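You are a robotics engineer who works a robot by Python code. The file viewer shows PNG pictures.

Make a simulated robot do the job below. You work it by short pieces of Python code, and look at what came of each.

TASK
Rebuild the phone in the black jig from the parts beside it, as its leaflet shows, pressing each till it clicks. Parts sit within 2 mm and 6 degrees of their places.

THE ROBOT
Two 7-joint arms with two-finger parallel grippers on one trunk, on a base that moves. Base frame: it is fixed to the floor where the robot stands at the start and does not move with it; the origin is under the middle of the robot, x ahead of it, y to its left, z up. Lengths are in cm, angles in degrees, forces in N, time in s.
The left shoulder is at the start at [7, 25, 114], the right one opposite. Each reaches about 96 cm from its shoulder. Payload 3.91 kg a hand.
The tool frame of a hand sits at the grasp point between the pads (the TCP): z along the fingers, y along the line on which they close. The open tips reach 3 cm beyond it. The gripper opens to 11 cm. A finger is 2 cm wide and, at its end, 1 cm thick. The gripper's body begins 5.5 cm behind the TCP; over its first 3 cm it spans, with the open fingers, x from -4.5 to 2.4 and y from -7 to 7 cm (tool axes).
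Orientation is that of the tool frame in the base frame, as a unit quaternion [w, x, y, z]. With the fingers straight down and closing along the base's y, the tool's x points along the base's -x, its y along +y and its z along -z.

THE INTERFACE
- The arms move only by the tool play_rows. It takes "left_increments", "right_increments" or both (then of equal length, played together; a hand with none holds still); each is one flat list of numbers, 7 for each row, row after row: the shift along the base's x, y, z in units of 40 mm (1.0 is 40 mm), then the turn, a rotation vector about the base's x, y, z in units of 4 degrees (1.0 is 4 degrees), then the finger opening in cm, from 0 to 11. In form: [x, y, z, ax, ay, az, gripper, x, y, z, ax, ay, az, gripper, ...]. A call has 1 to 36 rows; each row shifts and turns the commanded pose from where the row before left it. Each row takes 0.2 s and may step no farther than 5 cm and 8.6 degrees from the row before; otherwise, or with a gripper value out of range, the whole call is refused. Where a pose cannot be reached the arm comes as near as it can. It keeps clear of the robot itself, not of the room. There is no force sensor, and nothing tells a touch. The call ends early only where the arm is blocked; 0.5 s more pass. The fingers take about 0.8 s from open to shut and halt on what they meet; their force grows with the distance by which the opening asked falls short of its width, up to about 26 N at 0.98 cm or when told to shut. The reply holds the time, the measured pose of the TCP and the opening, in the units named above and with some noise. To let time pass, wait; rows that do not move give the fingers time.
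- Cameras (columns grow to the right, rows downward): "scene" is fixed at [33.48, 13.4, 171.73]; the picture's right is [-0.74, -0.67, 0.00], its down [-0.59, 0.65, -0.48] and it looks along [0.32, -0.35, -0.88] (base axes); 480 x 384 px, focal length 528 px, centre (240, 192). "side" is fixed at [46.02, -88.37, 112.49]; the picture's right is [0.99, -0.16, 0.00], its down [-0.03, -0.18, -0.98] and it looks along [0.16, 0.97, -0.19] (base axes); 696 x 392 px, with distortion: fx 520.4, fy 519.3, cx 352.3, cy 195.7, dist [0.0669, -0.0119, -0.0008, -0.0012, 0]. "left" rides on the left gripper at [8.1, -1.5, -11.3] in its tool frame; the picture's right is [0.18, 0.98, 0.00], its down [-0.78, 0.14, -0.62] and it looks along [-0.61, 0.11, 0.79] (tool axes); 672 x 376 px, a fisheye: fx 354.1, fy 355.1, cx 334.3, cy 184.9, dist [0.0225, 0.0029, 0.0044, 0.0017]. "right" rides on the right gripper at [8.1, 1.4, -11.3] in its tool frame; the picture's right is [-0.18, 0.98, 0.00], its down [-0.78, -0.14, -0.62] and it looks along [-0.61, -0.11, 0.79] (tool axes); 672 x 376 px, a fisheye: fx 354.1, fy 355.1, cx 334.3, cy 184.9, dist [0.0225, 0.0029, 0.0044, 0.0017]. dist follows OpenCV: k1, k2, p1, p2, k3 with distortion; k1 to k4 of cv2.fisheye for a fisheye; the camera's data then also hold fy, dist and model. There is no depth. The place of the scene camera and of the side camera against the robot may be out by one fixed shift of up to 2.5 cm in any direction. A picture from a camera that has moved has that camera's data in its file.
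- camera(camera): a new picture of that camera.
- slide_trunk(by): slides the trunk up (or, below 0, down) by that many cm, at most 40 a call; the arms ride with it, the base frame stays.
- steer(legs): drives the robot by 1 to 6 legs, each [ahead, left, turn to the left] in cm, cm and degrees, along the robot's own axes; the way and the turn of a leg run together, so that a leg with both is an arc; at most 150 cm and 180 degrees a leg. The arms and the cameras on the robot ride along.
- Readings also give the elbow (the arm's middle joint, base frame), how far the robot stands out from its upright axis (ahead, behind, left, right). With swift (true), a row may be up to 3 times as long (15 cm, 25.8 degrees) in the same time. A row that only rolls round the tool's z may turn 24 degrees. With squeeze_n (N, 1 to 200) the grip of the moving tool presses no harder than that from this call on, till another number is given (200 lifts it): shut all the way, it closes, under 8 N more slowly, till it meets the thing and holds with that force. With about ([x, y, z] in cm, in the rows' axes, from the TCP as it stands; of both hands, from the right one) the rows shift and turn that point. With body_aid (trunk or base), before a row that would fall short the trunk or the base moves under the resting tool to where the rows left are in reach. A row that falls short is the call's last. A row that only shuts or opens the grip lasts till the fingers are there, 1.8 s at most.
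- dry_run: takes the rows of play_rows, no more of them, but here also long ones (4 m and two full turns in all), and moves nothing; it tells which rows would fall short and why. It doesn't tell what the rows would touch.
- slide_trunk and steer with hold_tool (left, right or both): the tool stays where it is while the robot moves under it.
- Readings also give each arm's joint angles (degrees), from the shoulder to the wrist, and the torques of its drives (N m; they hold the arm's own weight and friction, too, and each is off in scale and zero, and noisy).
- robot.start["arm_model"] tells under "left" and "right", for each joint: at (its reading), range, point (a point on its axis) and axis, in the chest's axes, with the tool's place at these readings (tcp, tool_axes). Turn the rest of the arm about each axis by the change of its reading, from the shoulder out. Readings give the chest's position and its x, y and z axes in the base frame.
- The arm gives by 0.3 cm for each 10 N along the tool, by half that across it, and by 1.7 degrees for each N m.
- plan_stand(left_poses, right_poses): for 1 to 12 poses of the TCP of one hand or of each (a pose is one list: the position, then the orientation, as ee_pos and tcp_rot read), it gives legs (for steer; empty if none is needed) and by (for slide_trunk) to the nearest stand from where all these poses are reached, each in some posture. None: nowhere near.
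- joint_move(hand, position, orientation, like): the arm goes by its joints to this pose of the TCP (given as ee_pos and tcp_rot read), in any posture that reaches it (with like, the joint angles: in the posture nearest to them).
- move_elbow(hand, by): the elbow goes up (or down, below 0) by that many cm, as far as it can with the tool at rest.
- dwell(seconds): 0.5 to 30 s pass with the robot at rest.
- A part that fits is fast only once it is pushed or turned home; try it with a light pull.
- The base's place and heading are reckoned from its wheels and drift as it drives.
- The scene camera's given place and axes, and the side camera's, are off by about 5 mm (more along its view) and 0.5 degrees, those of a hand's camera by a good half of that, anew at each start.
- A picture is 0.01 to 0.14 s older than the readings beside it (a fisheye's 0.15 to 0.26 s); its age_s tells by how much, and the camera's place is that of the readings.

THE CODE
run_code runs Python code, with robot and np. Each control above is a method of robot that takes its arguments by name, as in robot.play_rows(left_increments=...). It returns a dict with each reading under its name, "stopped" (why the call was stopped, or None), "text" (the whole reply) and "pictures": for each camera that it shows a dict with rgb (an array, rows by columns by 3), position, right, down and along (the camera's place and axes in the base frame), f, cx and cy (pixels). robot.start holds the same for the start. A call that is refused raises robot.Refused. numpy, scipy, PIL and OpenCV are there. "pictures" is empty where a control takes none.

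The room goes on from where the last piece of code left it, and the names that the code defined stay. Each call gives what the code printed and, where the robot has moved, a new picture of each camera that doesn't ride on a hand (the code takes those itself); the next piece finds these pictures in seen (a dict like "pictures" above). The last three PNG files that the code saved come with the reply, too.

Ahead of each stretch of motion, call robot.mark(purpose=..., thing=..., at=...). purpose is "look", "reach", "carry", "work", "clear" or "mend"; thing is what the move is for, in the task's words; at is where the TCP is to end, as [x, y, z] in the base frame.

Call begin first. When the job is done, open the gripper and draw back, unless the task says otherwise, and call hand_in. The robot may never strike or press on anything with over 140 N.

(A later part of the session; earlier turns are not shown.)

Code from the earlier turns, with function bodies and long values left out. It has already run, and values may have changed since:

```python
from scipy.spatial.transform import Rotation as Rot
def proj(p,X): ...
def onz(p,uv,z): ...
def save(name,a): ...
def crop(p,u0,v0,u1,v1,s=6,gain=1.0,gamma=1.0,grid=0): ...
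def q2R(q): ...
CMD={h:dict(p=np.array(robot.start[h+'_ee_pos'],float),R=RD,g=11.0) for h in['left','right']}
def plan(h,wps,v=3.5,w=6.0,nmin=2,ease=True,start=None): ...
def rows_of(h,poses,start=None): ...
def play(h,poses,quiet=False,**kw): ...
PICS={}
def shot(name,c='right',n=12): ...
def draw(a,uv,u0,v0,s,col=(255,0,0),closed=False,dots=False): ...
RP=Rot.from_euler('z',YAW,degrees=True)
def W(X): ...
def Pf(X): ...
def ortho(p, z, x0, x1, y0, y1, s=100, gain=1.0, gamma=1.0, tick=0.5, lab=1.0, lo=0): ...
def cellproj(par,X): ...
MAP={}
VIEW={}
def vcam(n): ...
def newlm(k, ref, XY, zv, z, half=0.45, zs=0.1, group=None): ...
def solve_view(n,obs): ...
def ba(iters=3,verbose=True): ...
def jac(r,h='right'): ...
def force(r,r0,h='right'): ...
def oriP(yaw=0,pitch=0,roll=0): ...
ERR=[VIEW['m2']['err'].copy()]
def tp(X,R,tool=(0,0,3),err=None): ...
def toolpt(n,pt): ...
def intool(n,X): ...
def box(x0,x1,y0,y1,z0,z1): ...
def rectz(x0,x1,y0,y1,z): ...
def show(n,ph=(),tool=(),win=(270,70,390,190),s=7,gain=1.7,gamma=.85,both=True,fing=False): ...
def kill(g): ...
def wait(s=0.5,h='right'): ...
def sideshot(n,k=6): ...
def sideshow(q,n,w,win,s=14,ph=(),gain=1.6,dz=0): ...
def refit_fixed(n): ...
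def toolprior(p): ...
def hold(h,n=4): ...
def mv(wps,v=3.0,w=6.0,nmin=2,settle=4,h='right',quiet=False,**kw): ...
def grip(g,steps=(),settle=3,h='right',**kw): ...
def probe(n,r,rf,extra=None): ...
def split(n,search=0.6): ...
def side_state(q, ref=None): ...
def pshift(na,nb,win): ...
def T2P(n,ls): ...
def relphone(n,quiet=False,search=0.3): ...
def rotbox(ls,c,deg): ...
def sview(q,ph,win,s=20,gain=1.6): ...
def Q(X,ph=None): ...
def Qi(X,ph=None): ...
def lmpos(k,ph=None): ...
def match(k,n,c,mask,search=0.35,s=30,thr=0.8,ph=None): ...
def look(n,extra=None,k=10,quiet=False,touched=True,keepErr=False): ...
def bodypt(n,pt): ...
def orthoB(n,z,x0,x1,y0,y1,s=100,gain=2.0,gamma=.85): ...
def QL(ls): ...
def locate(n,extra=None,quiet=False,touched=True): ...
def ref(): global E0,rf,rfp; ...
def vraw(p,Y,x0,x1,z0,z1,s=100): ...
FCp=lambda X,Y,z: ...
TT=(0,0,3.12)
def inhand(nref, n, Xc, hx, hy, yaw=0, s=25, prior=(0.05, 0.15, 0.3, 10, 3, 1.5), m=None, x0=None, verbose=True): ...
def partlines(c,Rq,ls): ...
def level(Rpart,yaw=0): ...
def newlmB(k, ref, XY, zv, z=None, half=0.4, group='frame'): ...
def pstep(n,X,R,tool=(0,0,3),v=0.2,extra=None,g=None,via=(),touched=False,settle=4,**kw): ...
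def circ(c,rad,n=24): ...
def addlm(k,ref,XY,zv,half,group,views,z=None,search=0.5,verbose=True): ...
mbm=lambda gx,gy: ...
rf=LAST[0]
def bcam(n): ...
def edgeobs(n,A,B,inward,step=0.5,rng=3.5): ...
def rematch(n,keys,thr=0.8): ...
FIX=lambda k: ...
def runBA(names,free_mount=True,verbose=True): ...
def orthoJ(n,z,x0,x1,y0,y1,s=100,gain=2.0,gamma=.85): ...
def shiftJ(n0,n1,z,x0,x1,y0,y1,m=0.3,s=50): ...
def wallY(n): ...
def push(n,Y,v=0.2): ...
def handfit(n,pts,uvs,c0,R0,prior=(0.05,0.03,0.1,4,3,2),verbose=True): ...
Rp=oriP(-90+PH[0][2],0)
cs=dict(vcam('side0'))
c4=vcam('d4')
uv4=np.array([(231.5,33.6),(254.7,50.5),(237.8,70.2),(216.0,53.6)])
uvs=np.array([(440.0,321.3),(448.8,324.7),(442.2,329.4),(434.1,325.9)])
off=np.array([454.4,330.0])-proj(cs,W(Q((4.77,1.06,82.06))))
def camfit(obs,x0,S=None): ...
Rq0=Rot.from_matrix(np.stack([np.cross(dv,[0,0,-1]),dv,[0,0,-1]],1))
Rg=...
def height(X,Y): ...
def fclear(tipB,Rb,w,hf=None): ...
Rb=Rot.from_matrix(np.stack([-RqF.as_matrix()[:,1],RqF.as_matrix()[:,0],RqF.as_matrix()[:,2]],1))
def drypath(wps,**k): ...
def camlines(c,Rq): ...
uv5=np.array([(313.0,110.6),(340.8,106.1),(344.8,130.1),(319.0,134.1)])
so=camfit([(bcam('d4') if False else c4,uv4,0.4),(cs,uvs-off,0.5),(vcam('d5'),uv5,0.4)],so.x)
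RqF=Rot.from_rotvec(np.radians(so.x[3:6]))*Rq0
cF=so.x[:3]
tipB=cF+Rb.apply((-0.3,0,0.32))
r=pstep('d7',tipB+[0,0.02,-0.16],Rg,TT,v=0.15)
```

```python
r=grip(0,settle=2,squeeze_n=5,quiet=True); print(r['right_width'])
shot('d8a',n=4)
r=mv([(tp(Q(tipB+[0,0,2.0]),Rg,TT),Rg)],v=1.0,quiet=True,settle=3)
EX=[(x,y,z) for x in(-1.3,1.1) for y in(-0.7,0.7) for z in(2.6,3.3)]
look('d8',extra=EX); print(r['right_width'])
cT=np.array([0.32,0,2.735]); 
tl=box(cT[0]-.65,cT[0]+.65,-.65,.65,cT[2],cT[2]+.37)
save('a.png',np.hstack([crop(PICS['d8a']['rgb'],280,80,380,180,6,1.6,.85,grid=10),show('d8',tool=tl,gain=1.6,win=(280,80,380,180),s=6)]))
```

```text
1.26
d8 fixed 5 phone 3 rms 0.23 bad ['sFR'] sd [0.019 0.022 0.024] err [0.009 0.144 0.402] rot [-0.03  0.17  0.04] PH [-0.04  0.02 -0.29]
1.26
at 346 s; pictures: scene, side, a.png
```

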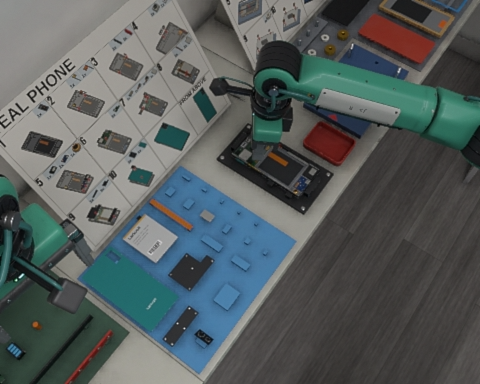

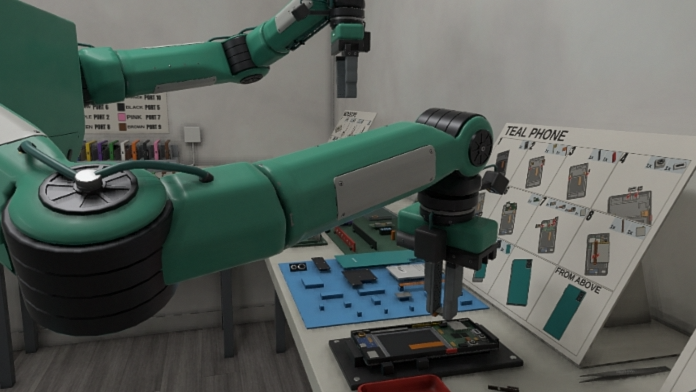

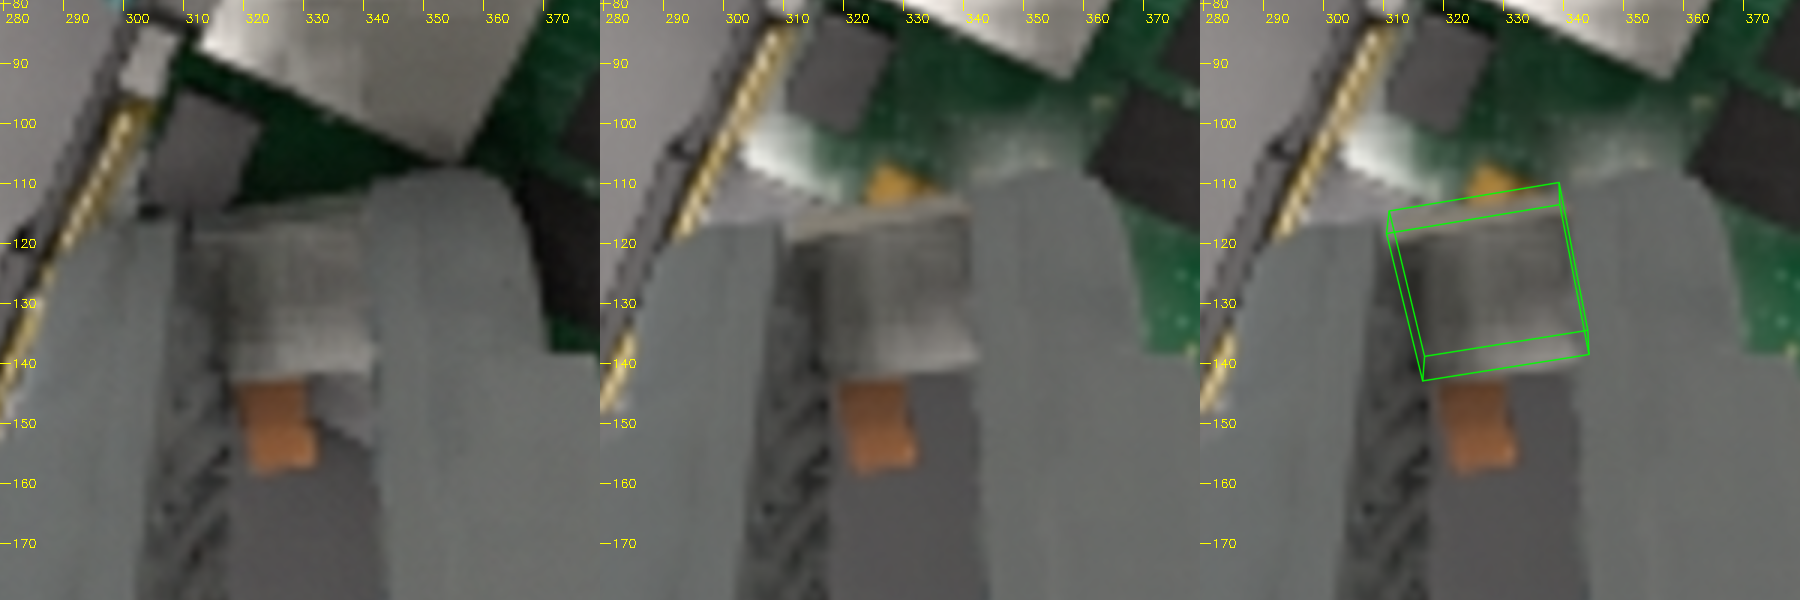

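```python
Rt=oriP(20,88); dH=np.array([np.cos(np.radians(20)),np.sin(np.radians(20)),0])
robot.mark(purpose='mend',thing='main camera',at=tp((-7.8,12.6,81.1),Rt,TT).round(1).tolist())
wps=[(tp((1.0,5.5,84.2),oriP(-110),TT),oriP(-110)),(tp((-2.5,9.5,83.6),oriP(-45),TT),oriP(-45)),(tp((-5.8,12.0,83.0),oriP(20,10),TT),oriP(20,10))]
for pt,X in[(30,(-6.6,12.4,82.9)),(50,(-7.2,12.5,82.7)),(70,(-7.6,12.6,82.4)),(88,(-7.8,12.6,82.0))]: wps.append((tp(X,oriP(20,pt),TT),oriP(20,pt)))
ps_=plan('right',wps,2.0,7.0); print(len(ps_))
print(robot.dry_run(right_increments=rows_of('right',ps_[::2]+[ps_[-1]]))['text'])
```

```text
40
every row is in reach
at 346 s; pictures: scene, side
```

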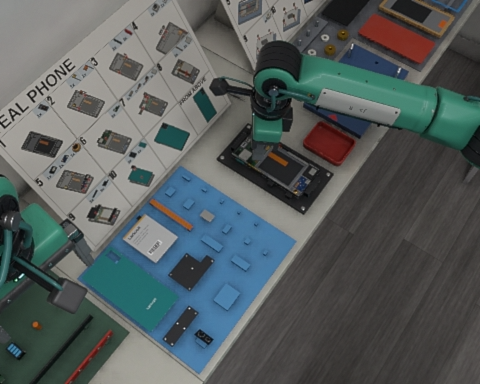

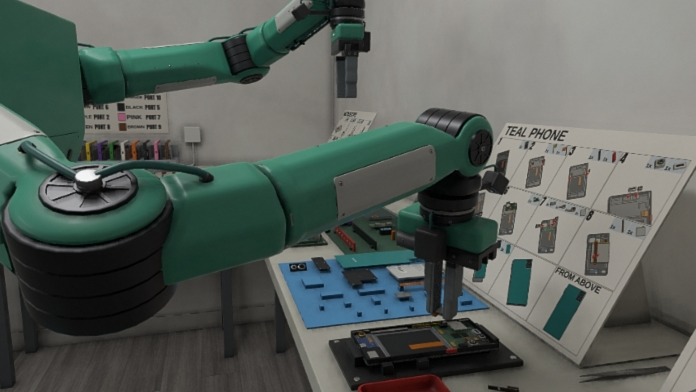

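```python
YW=17; Rt=oriP(YW,88)
wps=[(tp((1.0,5.5,84.2),oriP(-110),TT),oriP(-110)),(tp((-2.5,9.5,83.6),oriP(-45),TT),oriP(-45)),(tp((-6.0,12.0,83.0),oriP(YW,10),TT),oriP(YW,10))]
for pt,X in[(30,(-7.0,12.4,82.9)),(50,(-7.8,12.5,82.7)),(70,(-8.3,12.6,82.4)),(88,(-8.4,12.6,81.9))]: wps.append((tp(X,oriP(YW,pt),TT),oriP(YW,pt)))
ps_=plan('right',wps,2.0,7.5); print(len(ps_))
t=robot.dry_run(right_increments=rows_of('right',ps_[::2]+[ps_[-1]]))['text']; print(t)
if 'every row' in t:
    robot.mark(purpose='mend',thing='main camera',at=tp((-8.4,12.6,81.1),Rt,TT).round(1).tolist())
    r=play('right',ps_+[ps_[-1]]*2)
    print(r['right_joint angles'])
    shot('d9',n=6); sd=sideshot('sd9',8)
    Tm=Pf(np.array(r['right_ee_pos'])+q2R(r['right_tcp_rot']).apply(TT)); print(Tm)
    save('a.png',crop(PICS['d9']['rgb'],0,0,672,376,2,1.6,.85))
    save('b.png',crop(sd,250,270,370,340,11,1.6,.85,grid=10))
```

```text
37
every row is in reach
right t 355.0 pos [ 52.9  -21.38  82.16] err [-0.09  0.22  0.55] rot err [0.3  0.13 0.05] w 1.26 stopped None
[-12.2, 28.7, -13.6, 120.0, -164.9, 10.9, -170.6]
[-8.47432335 12.69086801 82.05108494]
at 355 s; pictures: scene, side, a.png, b.png
```

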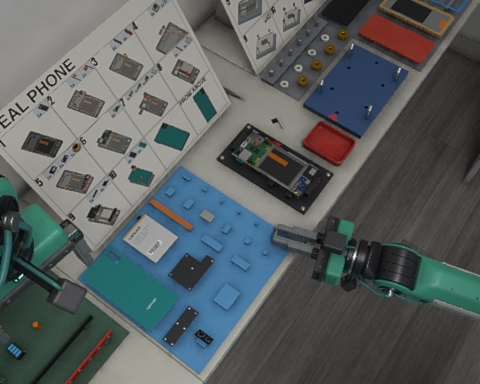

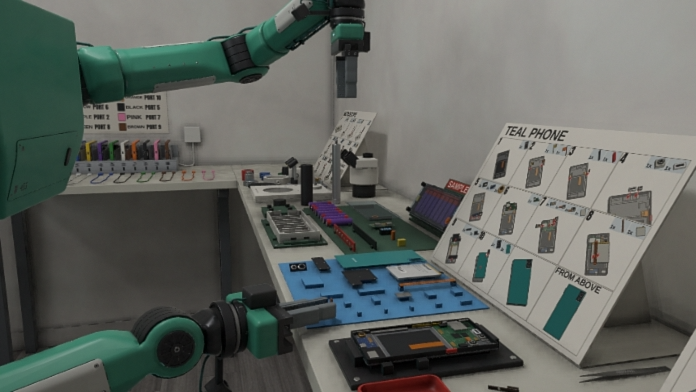

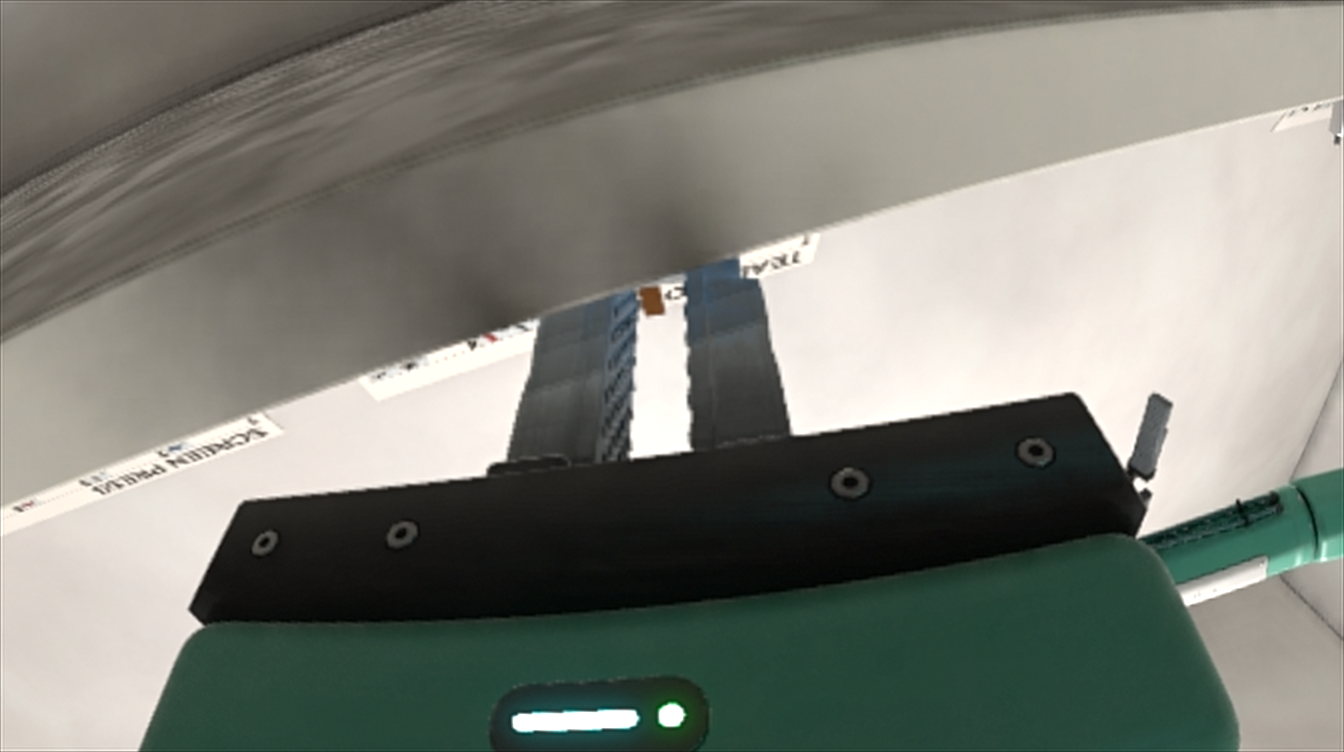

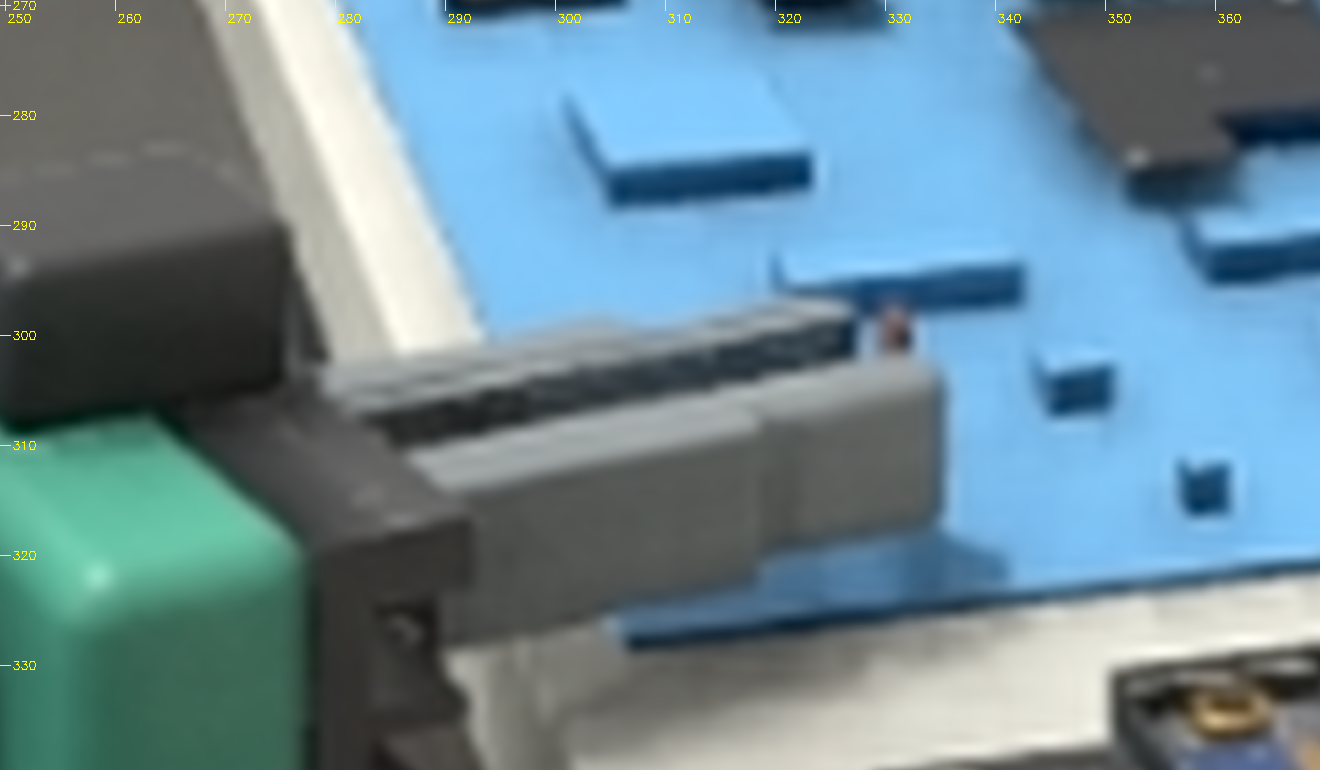

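```python
Tb=CMD['right']['p']+ERR[0]
a=crop(sd,290,285,345,335,20,1.6,.85,grid=5)
for sg in(-1,1):
    for l in box(-1,1,sg*0.65,sg*1.7,0.7,3.12): draw(a,proj(sd,Tb+Rt.apply(l))+np.array([0.3,0.2]),290,285,20,(255,0,255))
save('a.png',a)
print(proj(sd,W([(-12.29,10.72,79.96),(-9.65,4.62,80.64)])))
```

```text
[[306.40135588 328.14491053]
 [335.9228439  340.98462876]]
at 355 s; pictures: a.png
```

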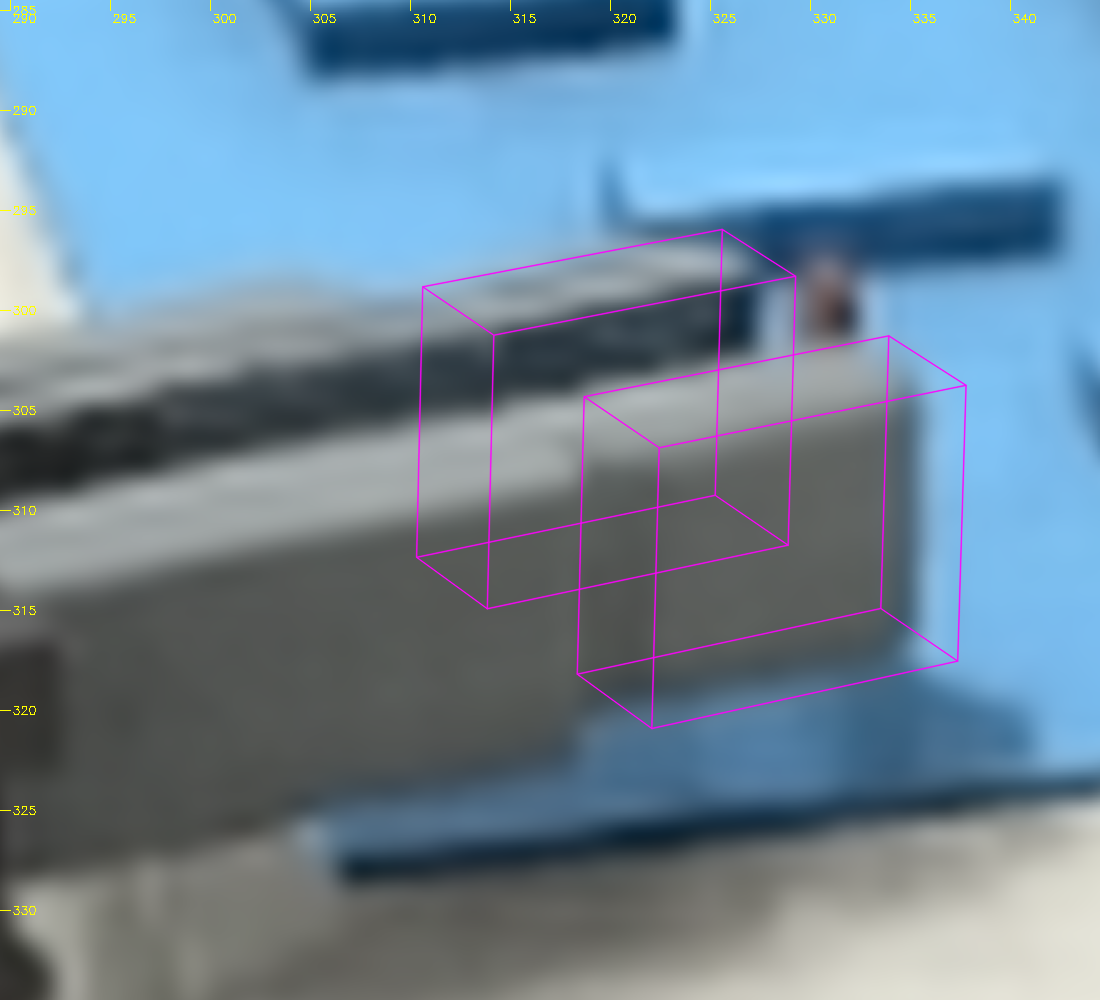

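```python
ref()
r=mv([(tp((-8.4,12.6,81.25),Rt,TT),Rt,None,0.5),(tp((-8.4,12.6,81.0),Rt,TT),Rt)],v=0.2,quiet=True,settle=3)
print(RP.inv().apply(force(r,rf)).round(1), Pf(np.array(r['right_ee_pos'])+q2R(r['right_tcp_rot']).apply(TT)), r['right_width'])
sd=sideshot('sd10',8); Tb=CMD['right']['p']+ERR[0]
a=crop(sd,290,290,345,340,20,1.6,.85,grid=5)
for sg in(-1,1):
    for l in box(-1,1,sg*0.65,sg*1.7,0.7,3.12): draw(a,proj(sd,Tb+Rt.apply(l))+np.array([0.3,0.2]),290,290,20,(255,0,255))
save('a.png',a)
```

```text
[ 0.8 -0.7  2. ] [-8.42078719 12.67768359 81.23451516] 1.26
at 357 s; pictures: scene, side, a.png
```

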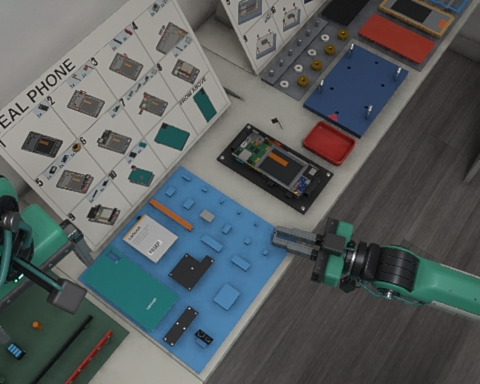

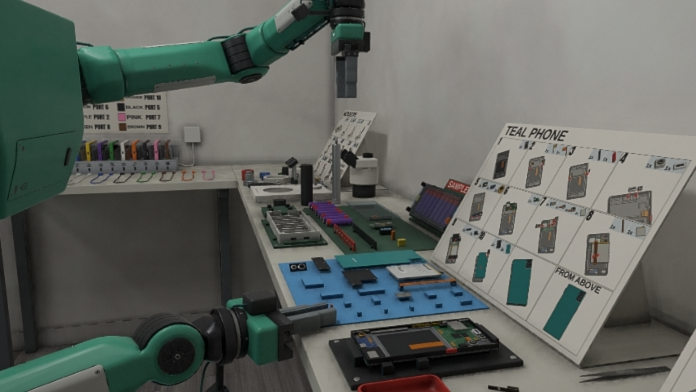

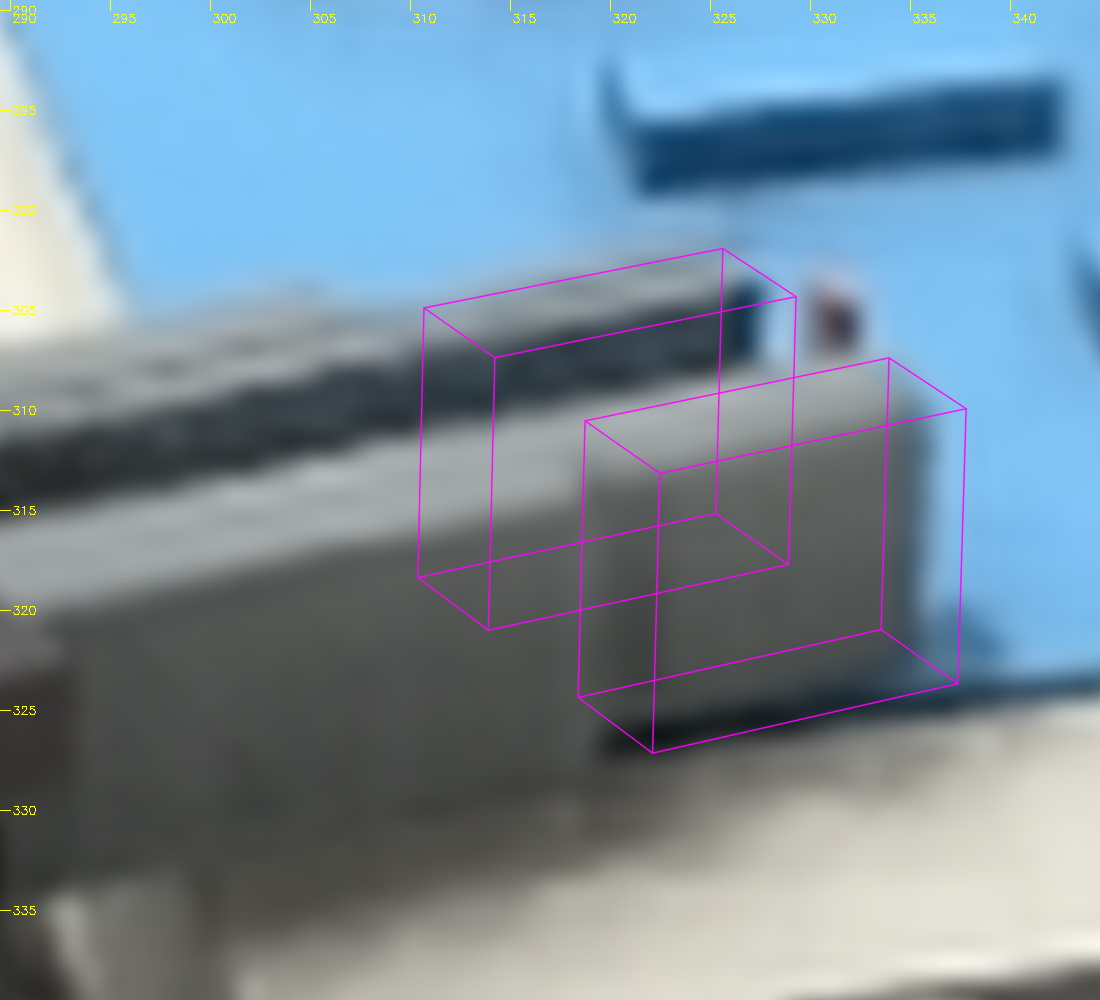

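```python
B0=np.array([-8.4,12.6,0]); R0_=oriP(YW,0)
robot.mark(purpose='mend',thing='main camera',at=tp(B0+0.5*dH+[0,0,80.2],R0_,TT).round(1).tolist())
c_=CMD['right']
pre=[(c_['p'],Rt,g) for g in(1.5,1.8,2.2,2.7)]
wps=[(tp(B0+s*dH+[0,0,z],oriP(YW,pt),TT),oriP(YW,pt),3.0) for pt,s,z in[(80,0,81.6),(60,0.1,81.9),(40,0.2,81.9),(20,0.4,81.8),(0,0.5,81.6)]]
ps_=plan('right',wps,1.5,7.0,start=dict(p=c_['p'],R=Rt,g=2.7))
r=play('right',pre+ps_+[ps_[-1]]*4,squeeze_n=200)
look('d10'); print(toolpt('d10',TT))
save('a.png',show('d10',fing=True,gain=1.6,win=(270,60,390,180),s=7))
sd=sideshot('sd11',8); save('b.png',crop(sd,310,295,355,335,20,1.6,.85,grid=5))
```

```text
right t 362.1 pos [ 56.22 -20.09  85.03] err [-0.08  0.06  0.71] rot err [-0.02  0.11 -0.13] w 2.99 stopped None
d10 fixed 9 phone 13 rms 0.26 bad ['nL', 'u1', 'w2'] sd [0.011 0.013 0.015] err [0.046 0.227 0.522] rot [ 0.04  0.04 -0.1 ] PH [-0.02 -0.01 -0.34]
[-7.89571582 12.85570284 81.72030331]
at 362 s; pictures: scene, side, a.png, b.png
```

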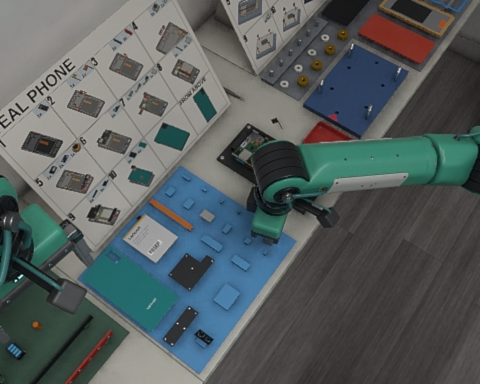

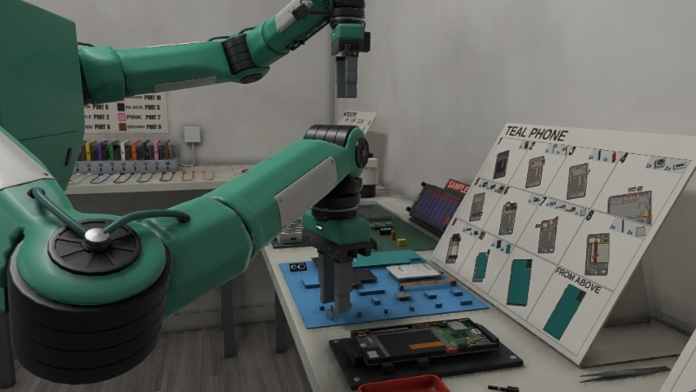

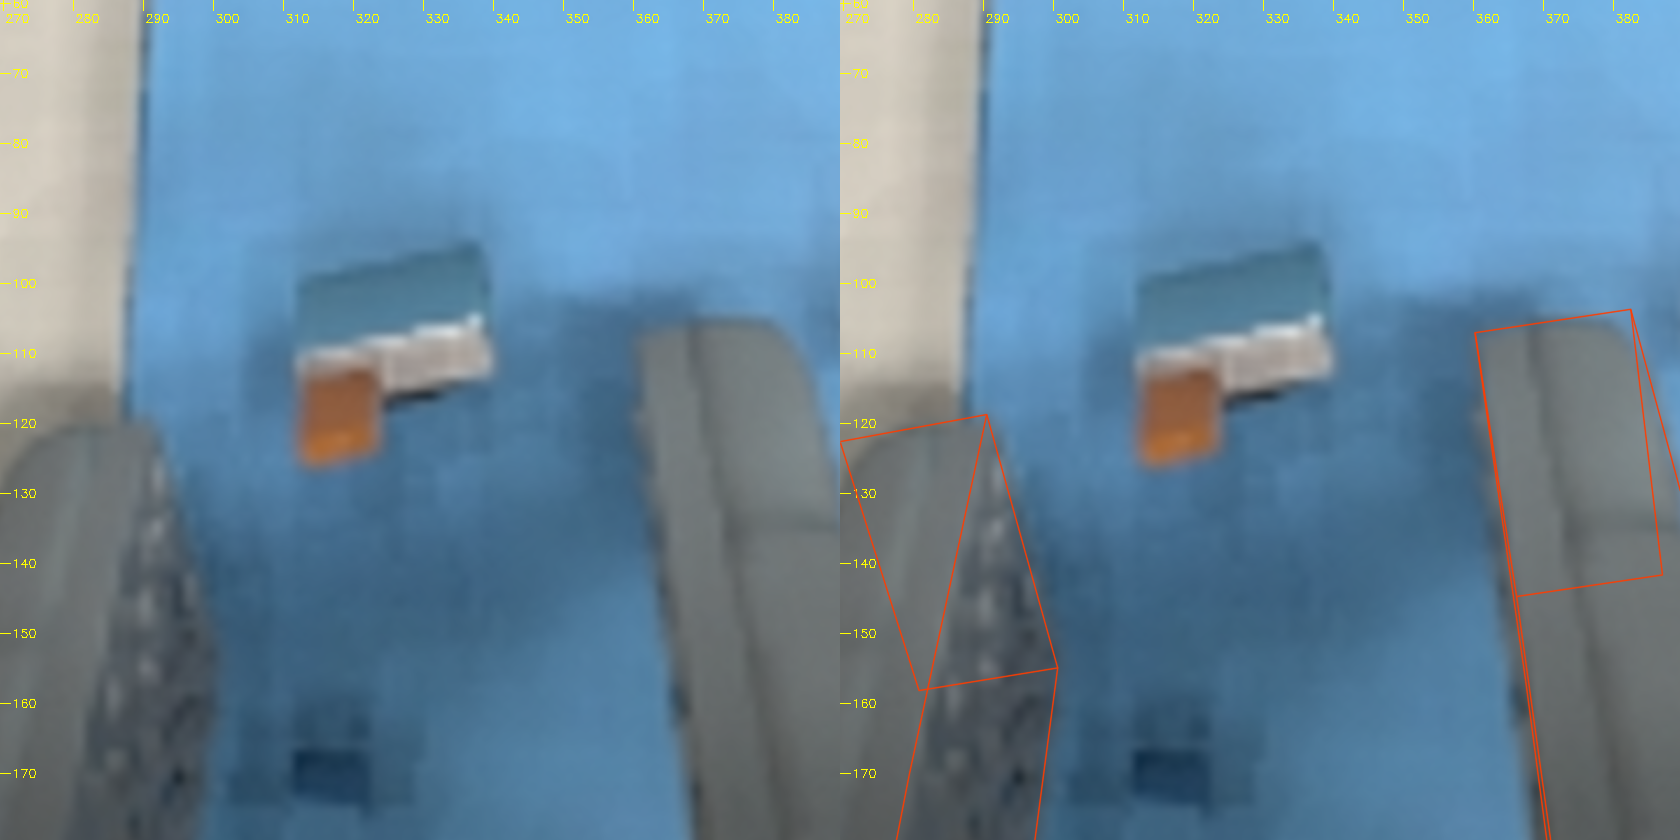

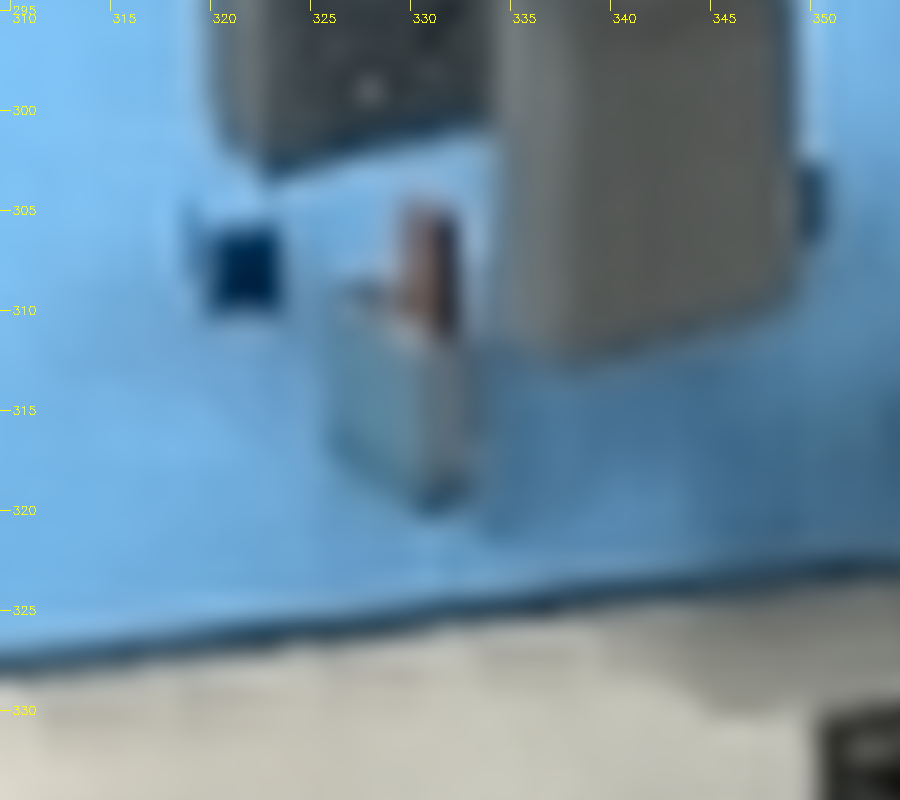

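```python
c=vcam('d10')
P1=[Pf(onz(c,np.array(uv),z)) for uv,z in[((311.9,110.1),81.28),((339.5,105.2),81.28),((311.9,100.1),79.98),((338.2,94.1),79.98),((340.1,112.8),81.28)]]
for p_ in P1: print(p_.round(2), 's',((p_-B0)@dH).round(2),'lat',((p_-B0)@np.cross([0,0,1],dH)).round(2))
```

```text
[-8.64 11.97 81.28] s -0.45 lat -0.51
[-9.03 13.21 81.28] s -0.39 lat 0.79
[-8.56 11.91 79.98] s -0.38 lat -0.6
[-9.02 13.16 79.98] s -0.39 lat 0.74
[-8.65 13.28 81.28] s -0.0 lat 0.73
at 362 s; pictures: none, as the robot has not moved
```

```python
lH=np.cross([0,0,1],dH); B1=B0+0.1*lH
r=mv([(tp(B1+0.44*dH+[0,0,80.2],R0_,TT),R0_,1.9)],v=0.8,quiet=True,settle=1)
r=grip(0,settle=2,squeeze_n=5,quiet=True); print(r['right_width'])
look('d11',extra=[(x,y,z) for x in(0.2,1.0) for y in(-0.7,0.7) for z in(1.0,3.4)]); print(toolpt('d11',TT))
save('a.png',show('d11',tool=box(0.47,0.85,-.65,.65,2.04,3.34),gain=1.7,win=(280,80,380,180),s=7))
```

```text
1.27
d11 fixed 9 phone 12 rms 0.28 bad ['nL', 'u1', 'u8', 'w2'] sd [0.011 0.013 0.015] err [0.042 0.163 0.463] rot [ 0.05  0.24 -0.09] PH [-0.01 -0.02 -0.28]
[-8.03732599 12.78494569 80.14045799]
at 365 s; pictures: scene, side, a.png
```

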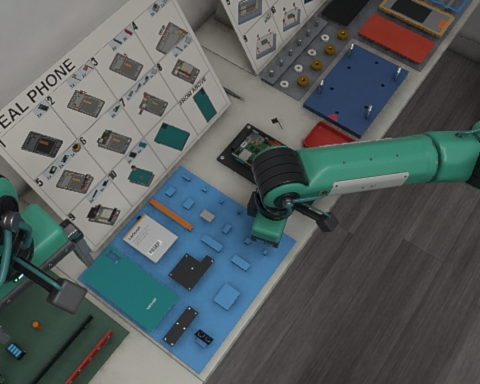

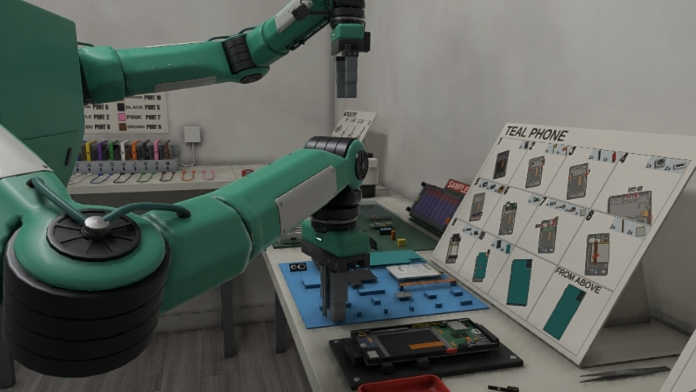

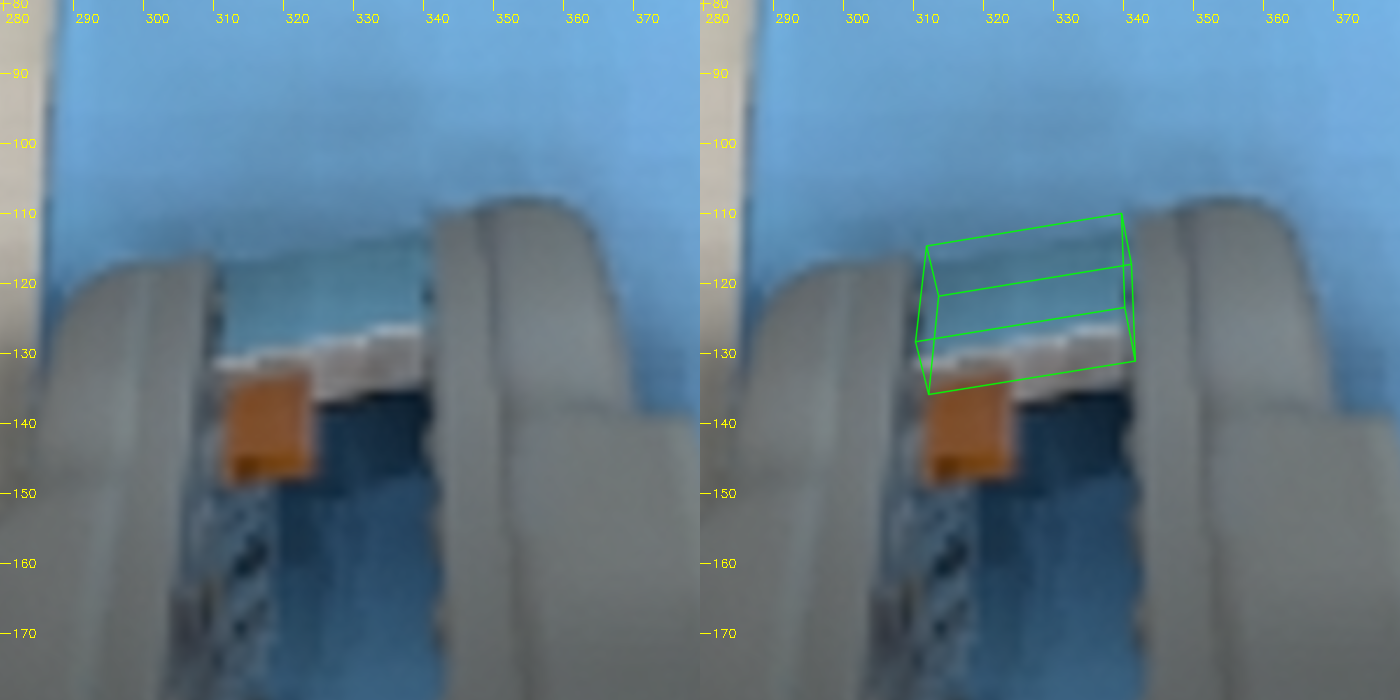

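```python
CP=(1.0,0,3.12)
wps=[(tp(B1+s*dH+[0,0,z],oriP(YW,pt),CP),oriP(YW,pt)) for pt,s,z in[(7,-0.3,80.5),(25,0.1,80.6),(45,0.4,80.5),(62,0.6,80.15)]]
ps_=plan('right',wps,1.0,7.0)
r=play('right',ps_+[ps_[-1]]*2); print(RP.inv().apply(force(r,rf)).round(1))
c_=CMD['right']
pre=[(c_['p'],c_['R'],g) for g in(1.5,1.8,2.1,2.4)]
wps=[(tp(B1+s*dH+[0,0,z],oriP(YW,pt),TT),oriP(YW,pt),2.6) for pt,s,z in[(50,0.8,81.6),(25,0.3,81.6),(0,-0.1,81.2)]]
ps_=plan('right',wps,1.5,7.0,start=dict(p=c_['p'],R=c_['R'],g=2.4))
r=play('right',pre+ps_+[ps_[-1]]*4,squeeze_n=200)
look('d12'); print(toolpt('d12',TT))
save('a.png',show('d12',fing=True,gain=1.6,win=(270,60,390,180),s=7))
save('b.png',ortho(vcam('d12'),80.36,-11,-6,10.2,15,170,1.8,.85))
```

```text
right t 367.9 pos [ 54.17 -20.83  82.56] err [-0.05  0.11  0.53] rot err [ 0.13 -0.   -0.12] w 1.27 stopped None
[-7.3  3.1 -0.8]
right t 372.3 pos [ 55.62 -20.14  84.48] err [-0.07  0.21  0.62] rot err [ 0.27 -0.18 -0.24] w 2.55 stopped None
d12 fixed 10 phone 11 rms 0.32 bad ['nL', 'cNR', 'u1', 'w2'] sd [0.011 0.013 0.015] err [0.051 0.152 0.454] rot [ 0.26 -0.19 -0.31] PH [-0.01 -0.01 -0.15]
[-8.50762818 12.6615908  81.19127882]
at 372 s; pictures: scene, side, a.png, b.png
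```

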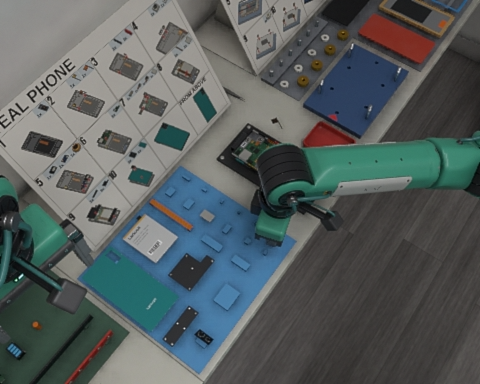

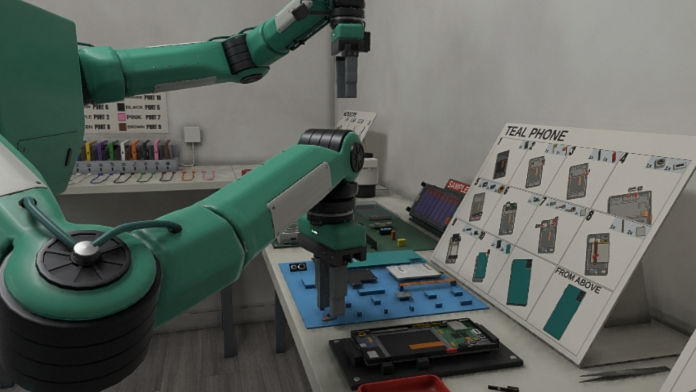

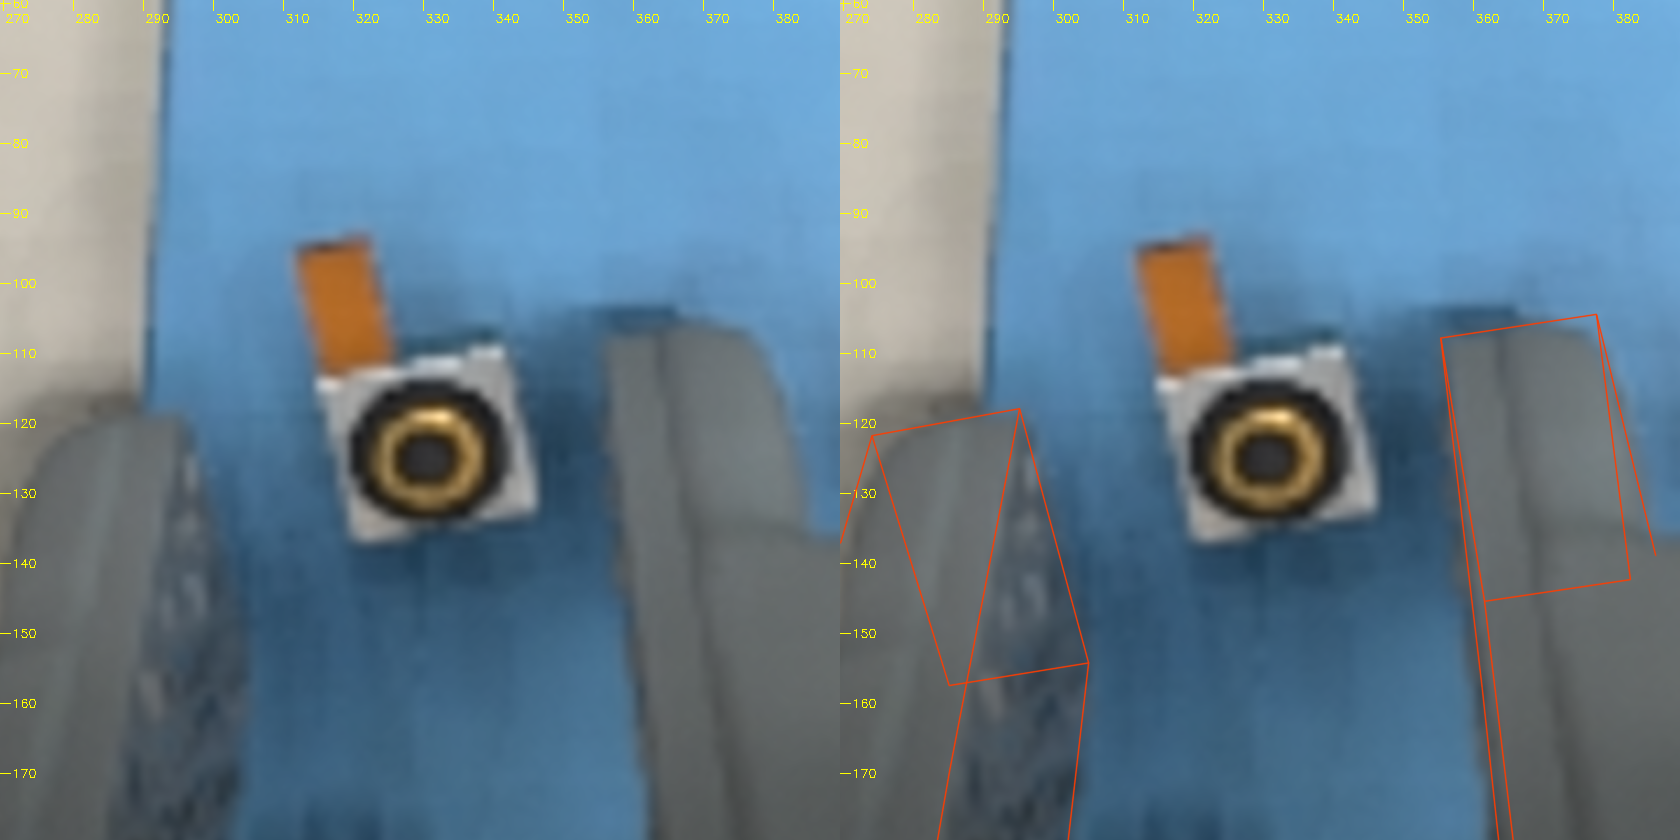

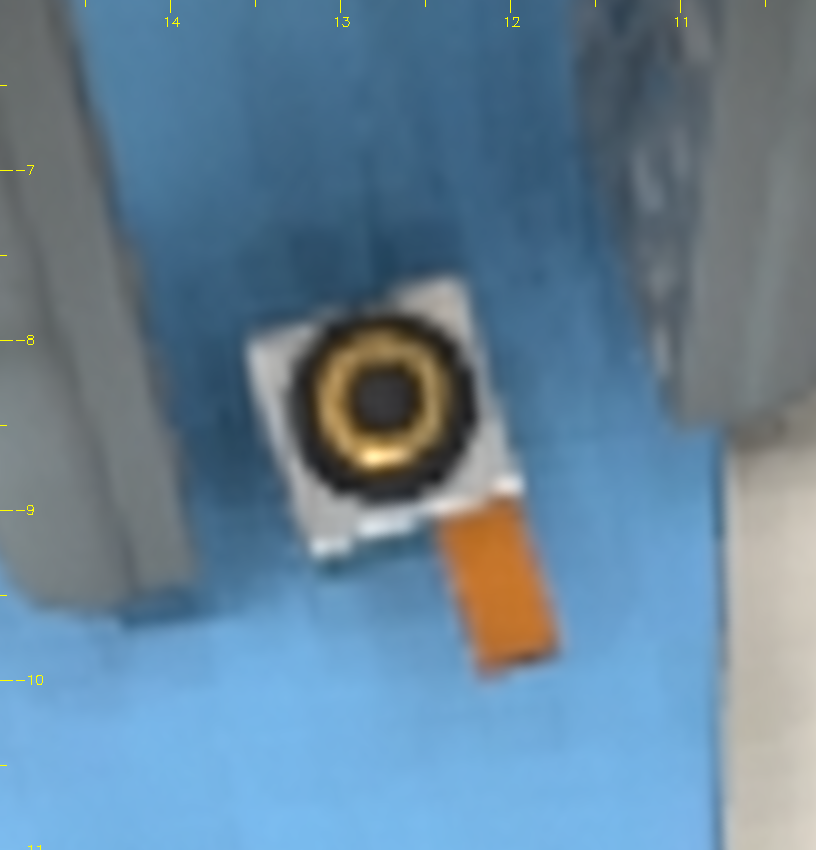

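```python
robot.mark(purpose='reach',thing='main camera',at=tp((-8.435,12.73,80.03),R0_,TT).round(1).tolist())
ref()
r=mv([(tp((-8.435,12.73,80.3),R0_,TT),R0_,1.9,0.7),(tp((-8.435,12.73,80.0),R0_,TT),R0_,1.75)],v=0.25,quiet=True,settle=4)
look('d13'); print(toolpt('d13',TT),RP.inv().apply(force(r,rf)).round(1),intool('d13',(-8.435,12.73,80.36)))
save('a.png',show('d13',fing=True,gain=1.6,win=(280,80,380,180),s=7))
```

```text
d13 fixed 8 phone 11 rms 0.27 bad ['cNR', 'u1', 'w2'] sd [0.012 0.013 0.016] err [0.024 0.197 0.483] rot [ 0.3  -0.07 -0.24] PH [-0.01  0.   -0.18]
[-8.4559561  12.79096687 80.02958416] [-1.2 -0.8 -0.3] [-0.00352556 -0.06295824  2.78931196]
at 374 s; pictures: scene, side, a.png
```

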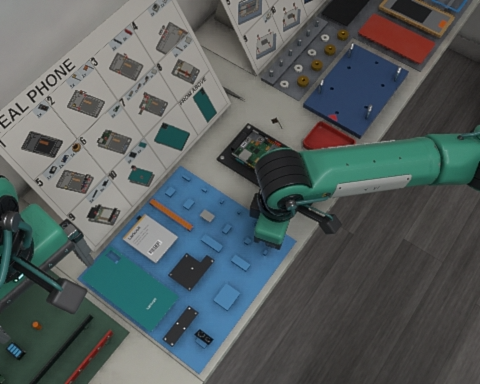

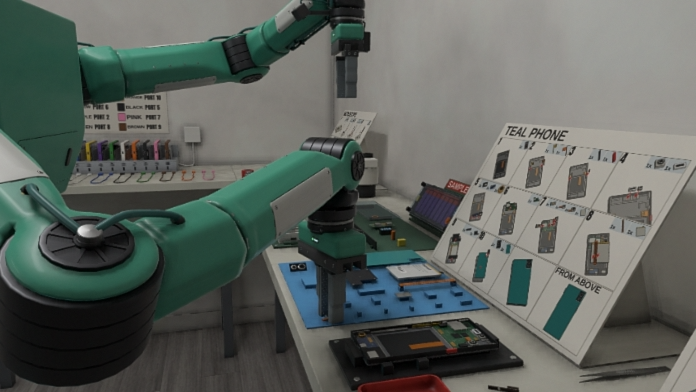

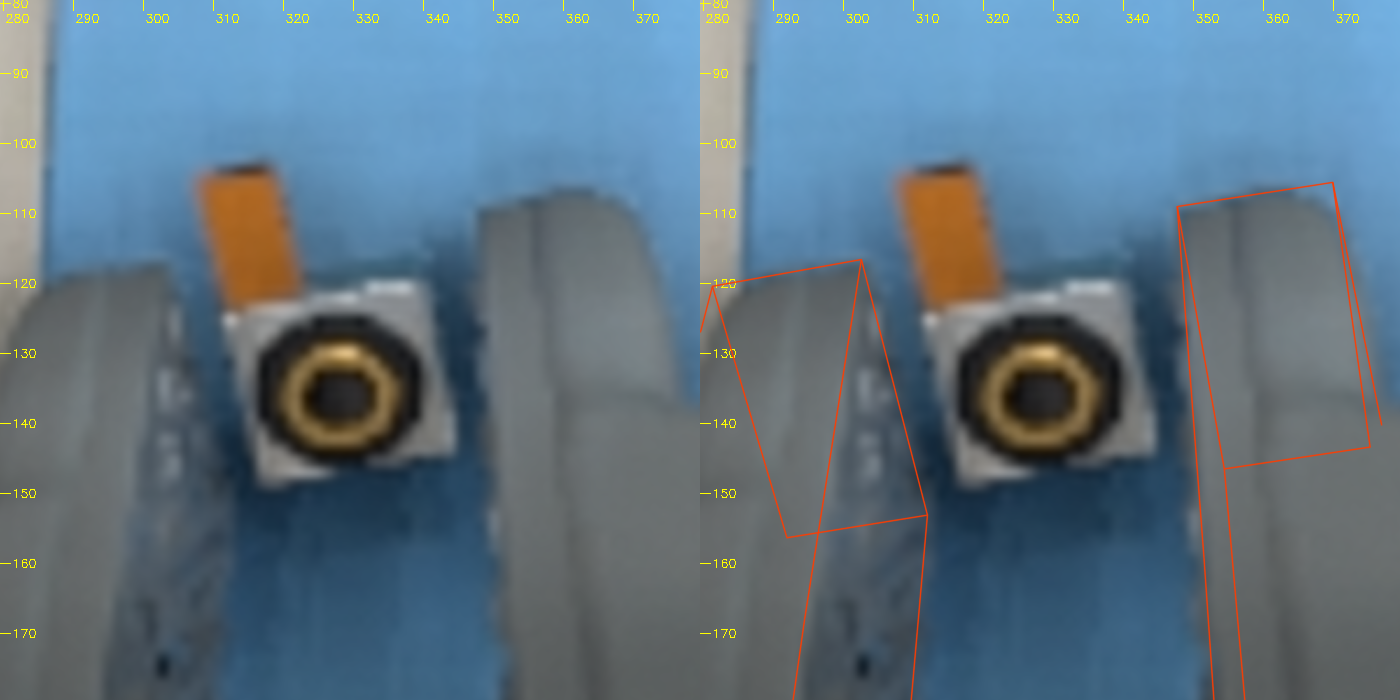

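```python
r=grip(0,settle=2,squeeze_n=3.5,quiet=True); print(r['right_width'])
shot('d14a',n=6)
robot.mark(purpose='carry',thing='main camera',at=tp(Q((6.84,-2.55,82.32)),Rp,TT).round(1).tolist())
r=mv([(tp((-8.2,12.4,81.6),R0_,TT),R0_)],v=0.8,quiet=True,settle=3); print(r['right_width'])
EX=[(x,y,z) for x in(-0.8,1.7) for y in(-0.7,0.7) for z in(2.6,3.3)]
look('d14',extra=EX)
VIEW['d14a']=VIEW['d14']
for n in ['d14a','d14']: cM,RM=inhand('d13',n,(-8.435,12.73,80.36),0.6,0.6,yaw=16.6)
save('a.png',np.hstack([crop(PICS[n]['rgb'],300,95,355,155,8,1.8,.8,grid=10) for n in ['d13','d14a','d14','d3']]))
```

```text
1.26
1.27
d14 fixed 9 phone 11 rms 0.25 bad ['nL', 'cNL', 'u1'] sd [0.011 0.014 0.015] err [0.011 0.185 0.445] rot [-0.03 -0.2  -0.25] PH [-0.02  0.01 -0.07]
centre in tool [-1.000e-03 -5.000e-03  2.712e+00] was [-0.004 -0.063  2.789] rot about tool xyz [2.6 1.4 0.3] sd [0.04 0.01 0.08 2.24 1.28 1.25] rms 0.33142857142857146
centre in tool [-0.003 -0.007  2.716] was [-0.004 -0.063  2.789] rot about tool xyz [2.  1.4 0.2] sd [0.04 0.01 0.08 2.23 1.29 1.24] rms 0.3085714285714286
at 378 s; pictures: scene, side, a.png
```

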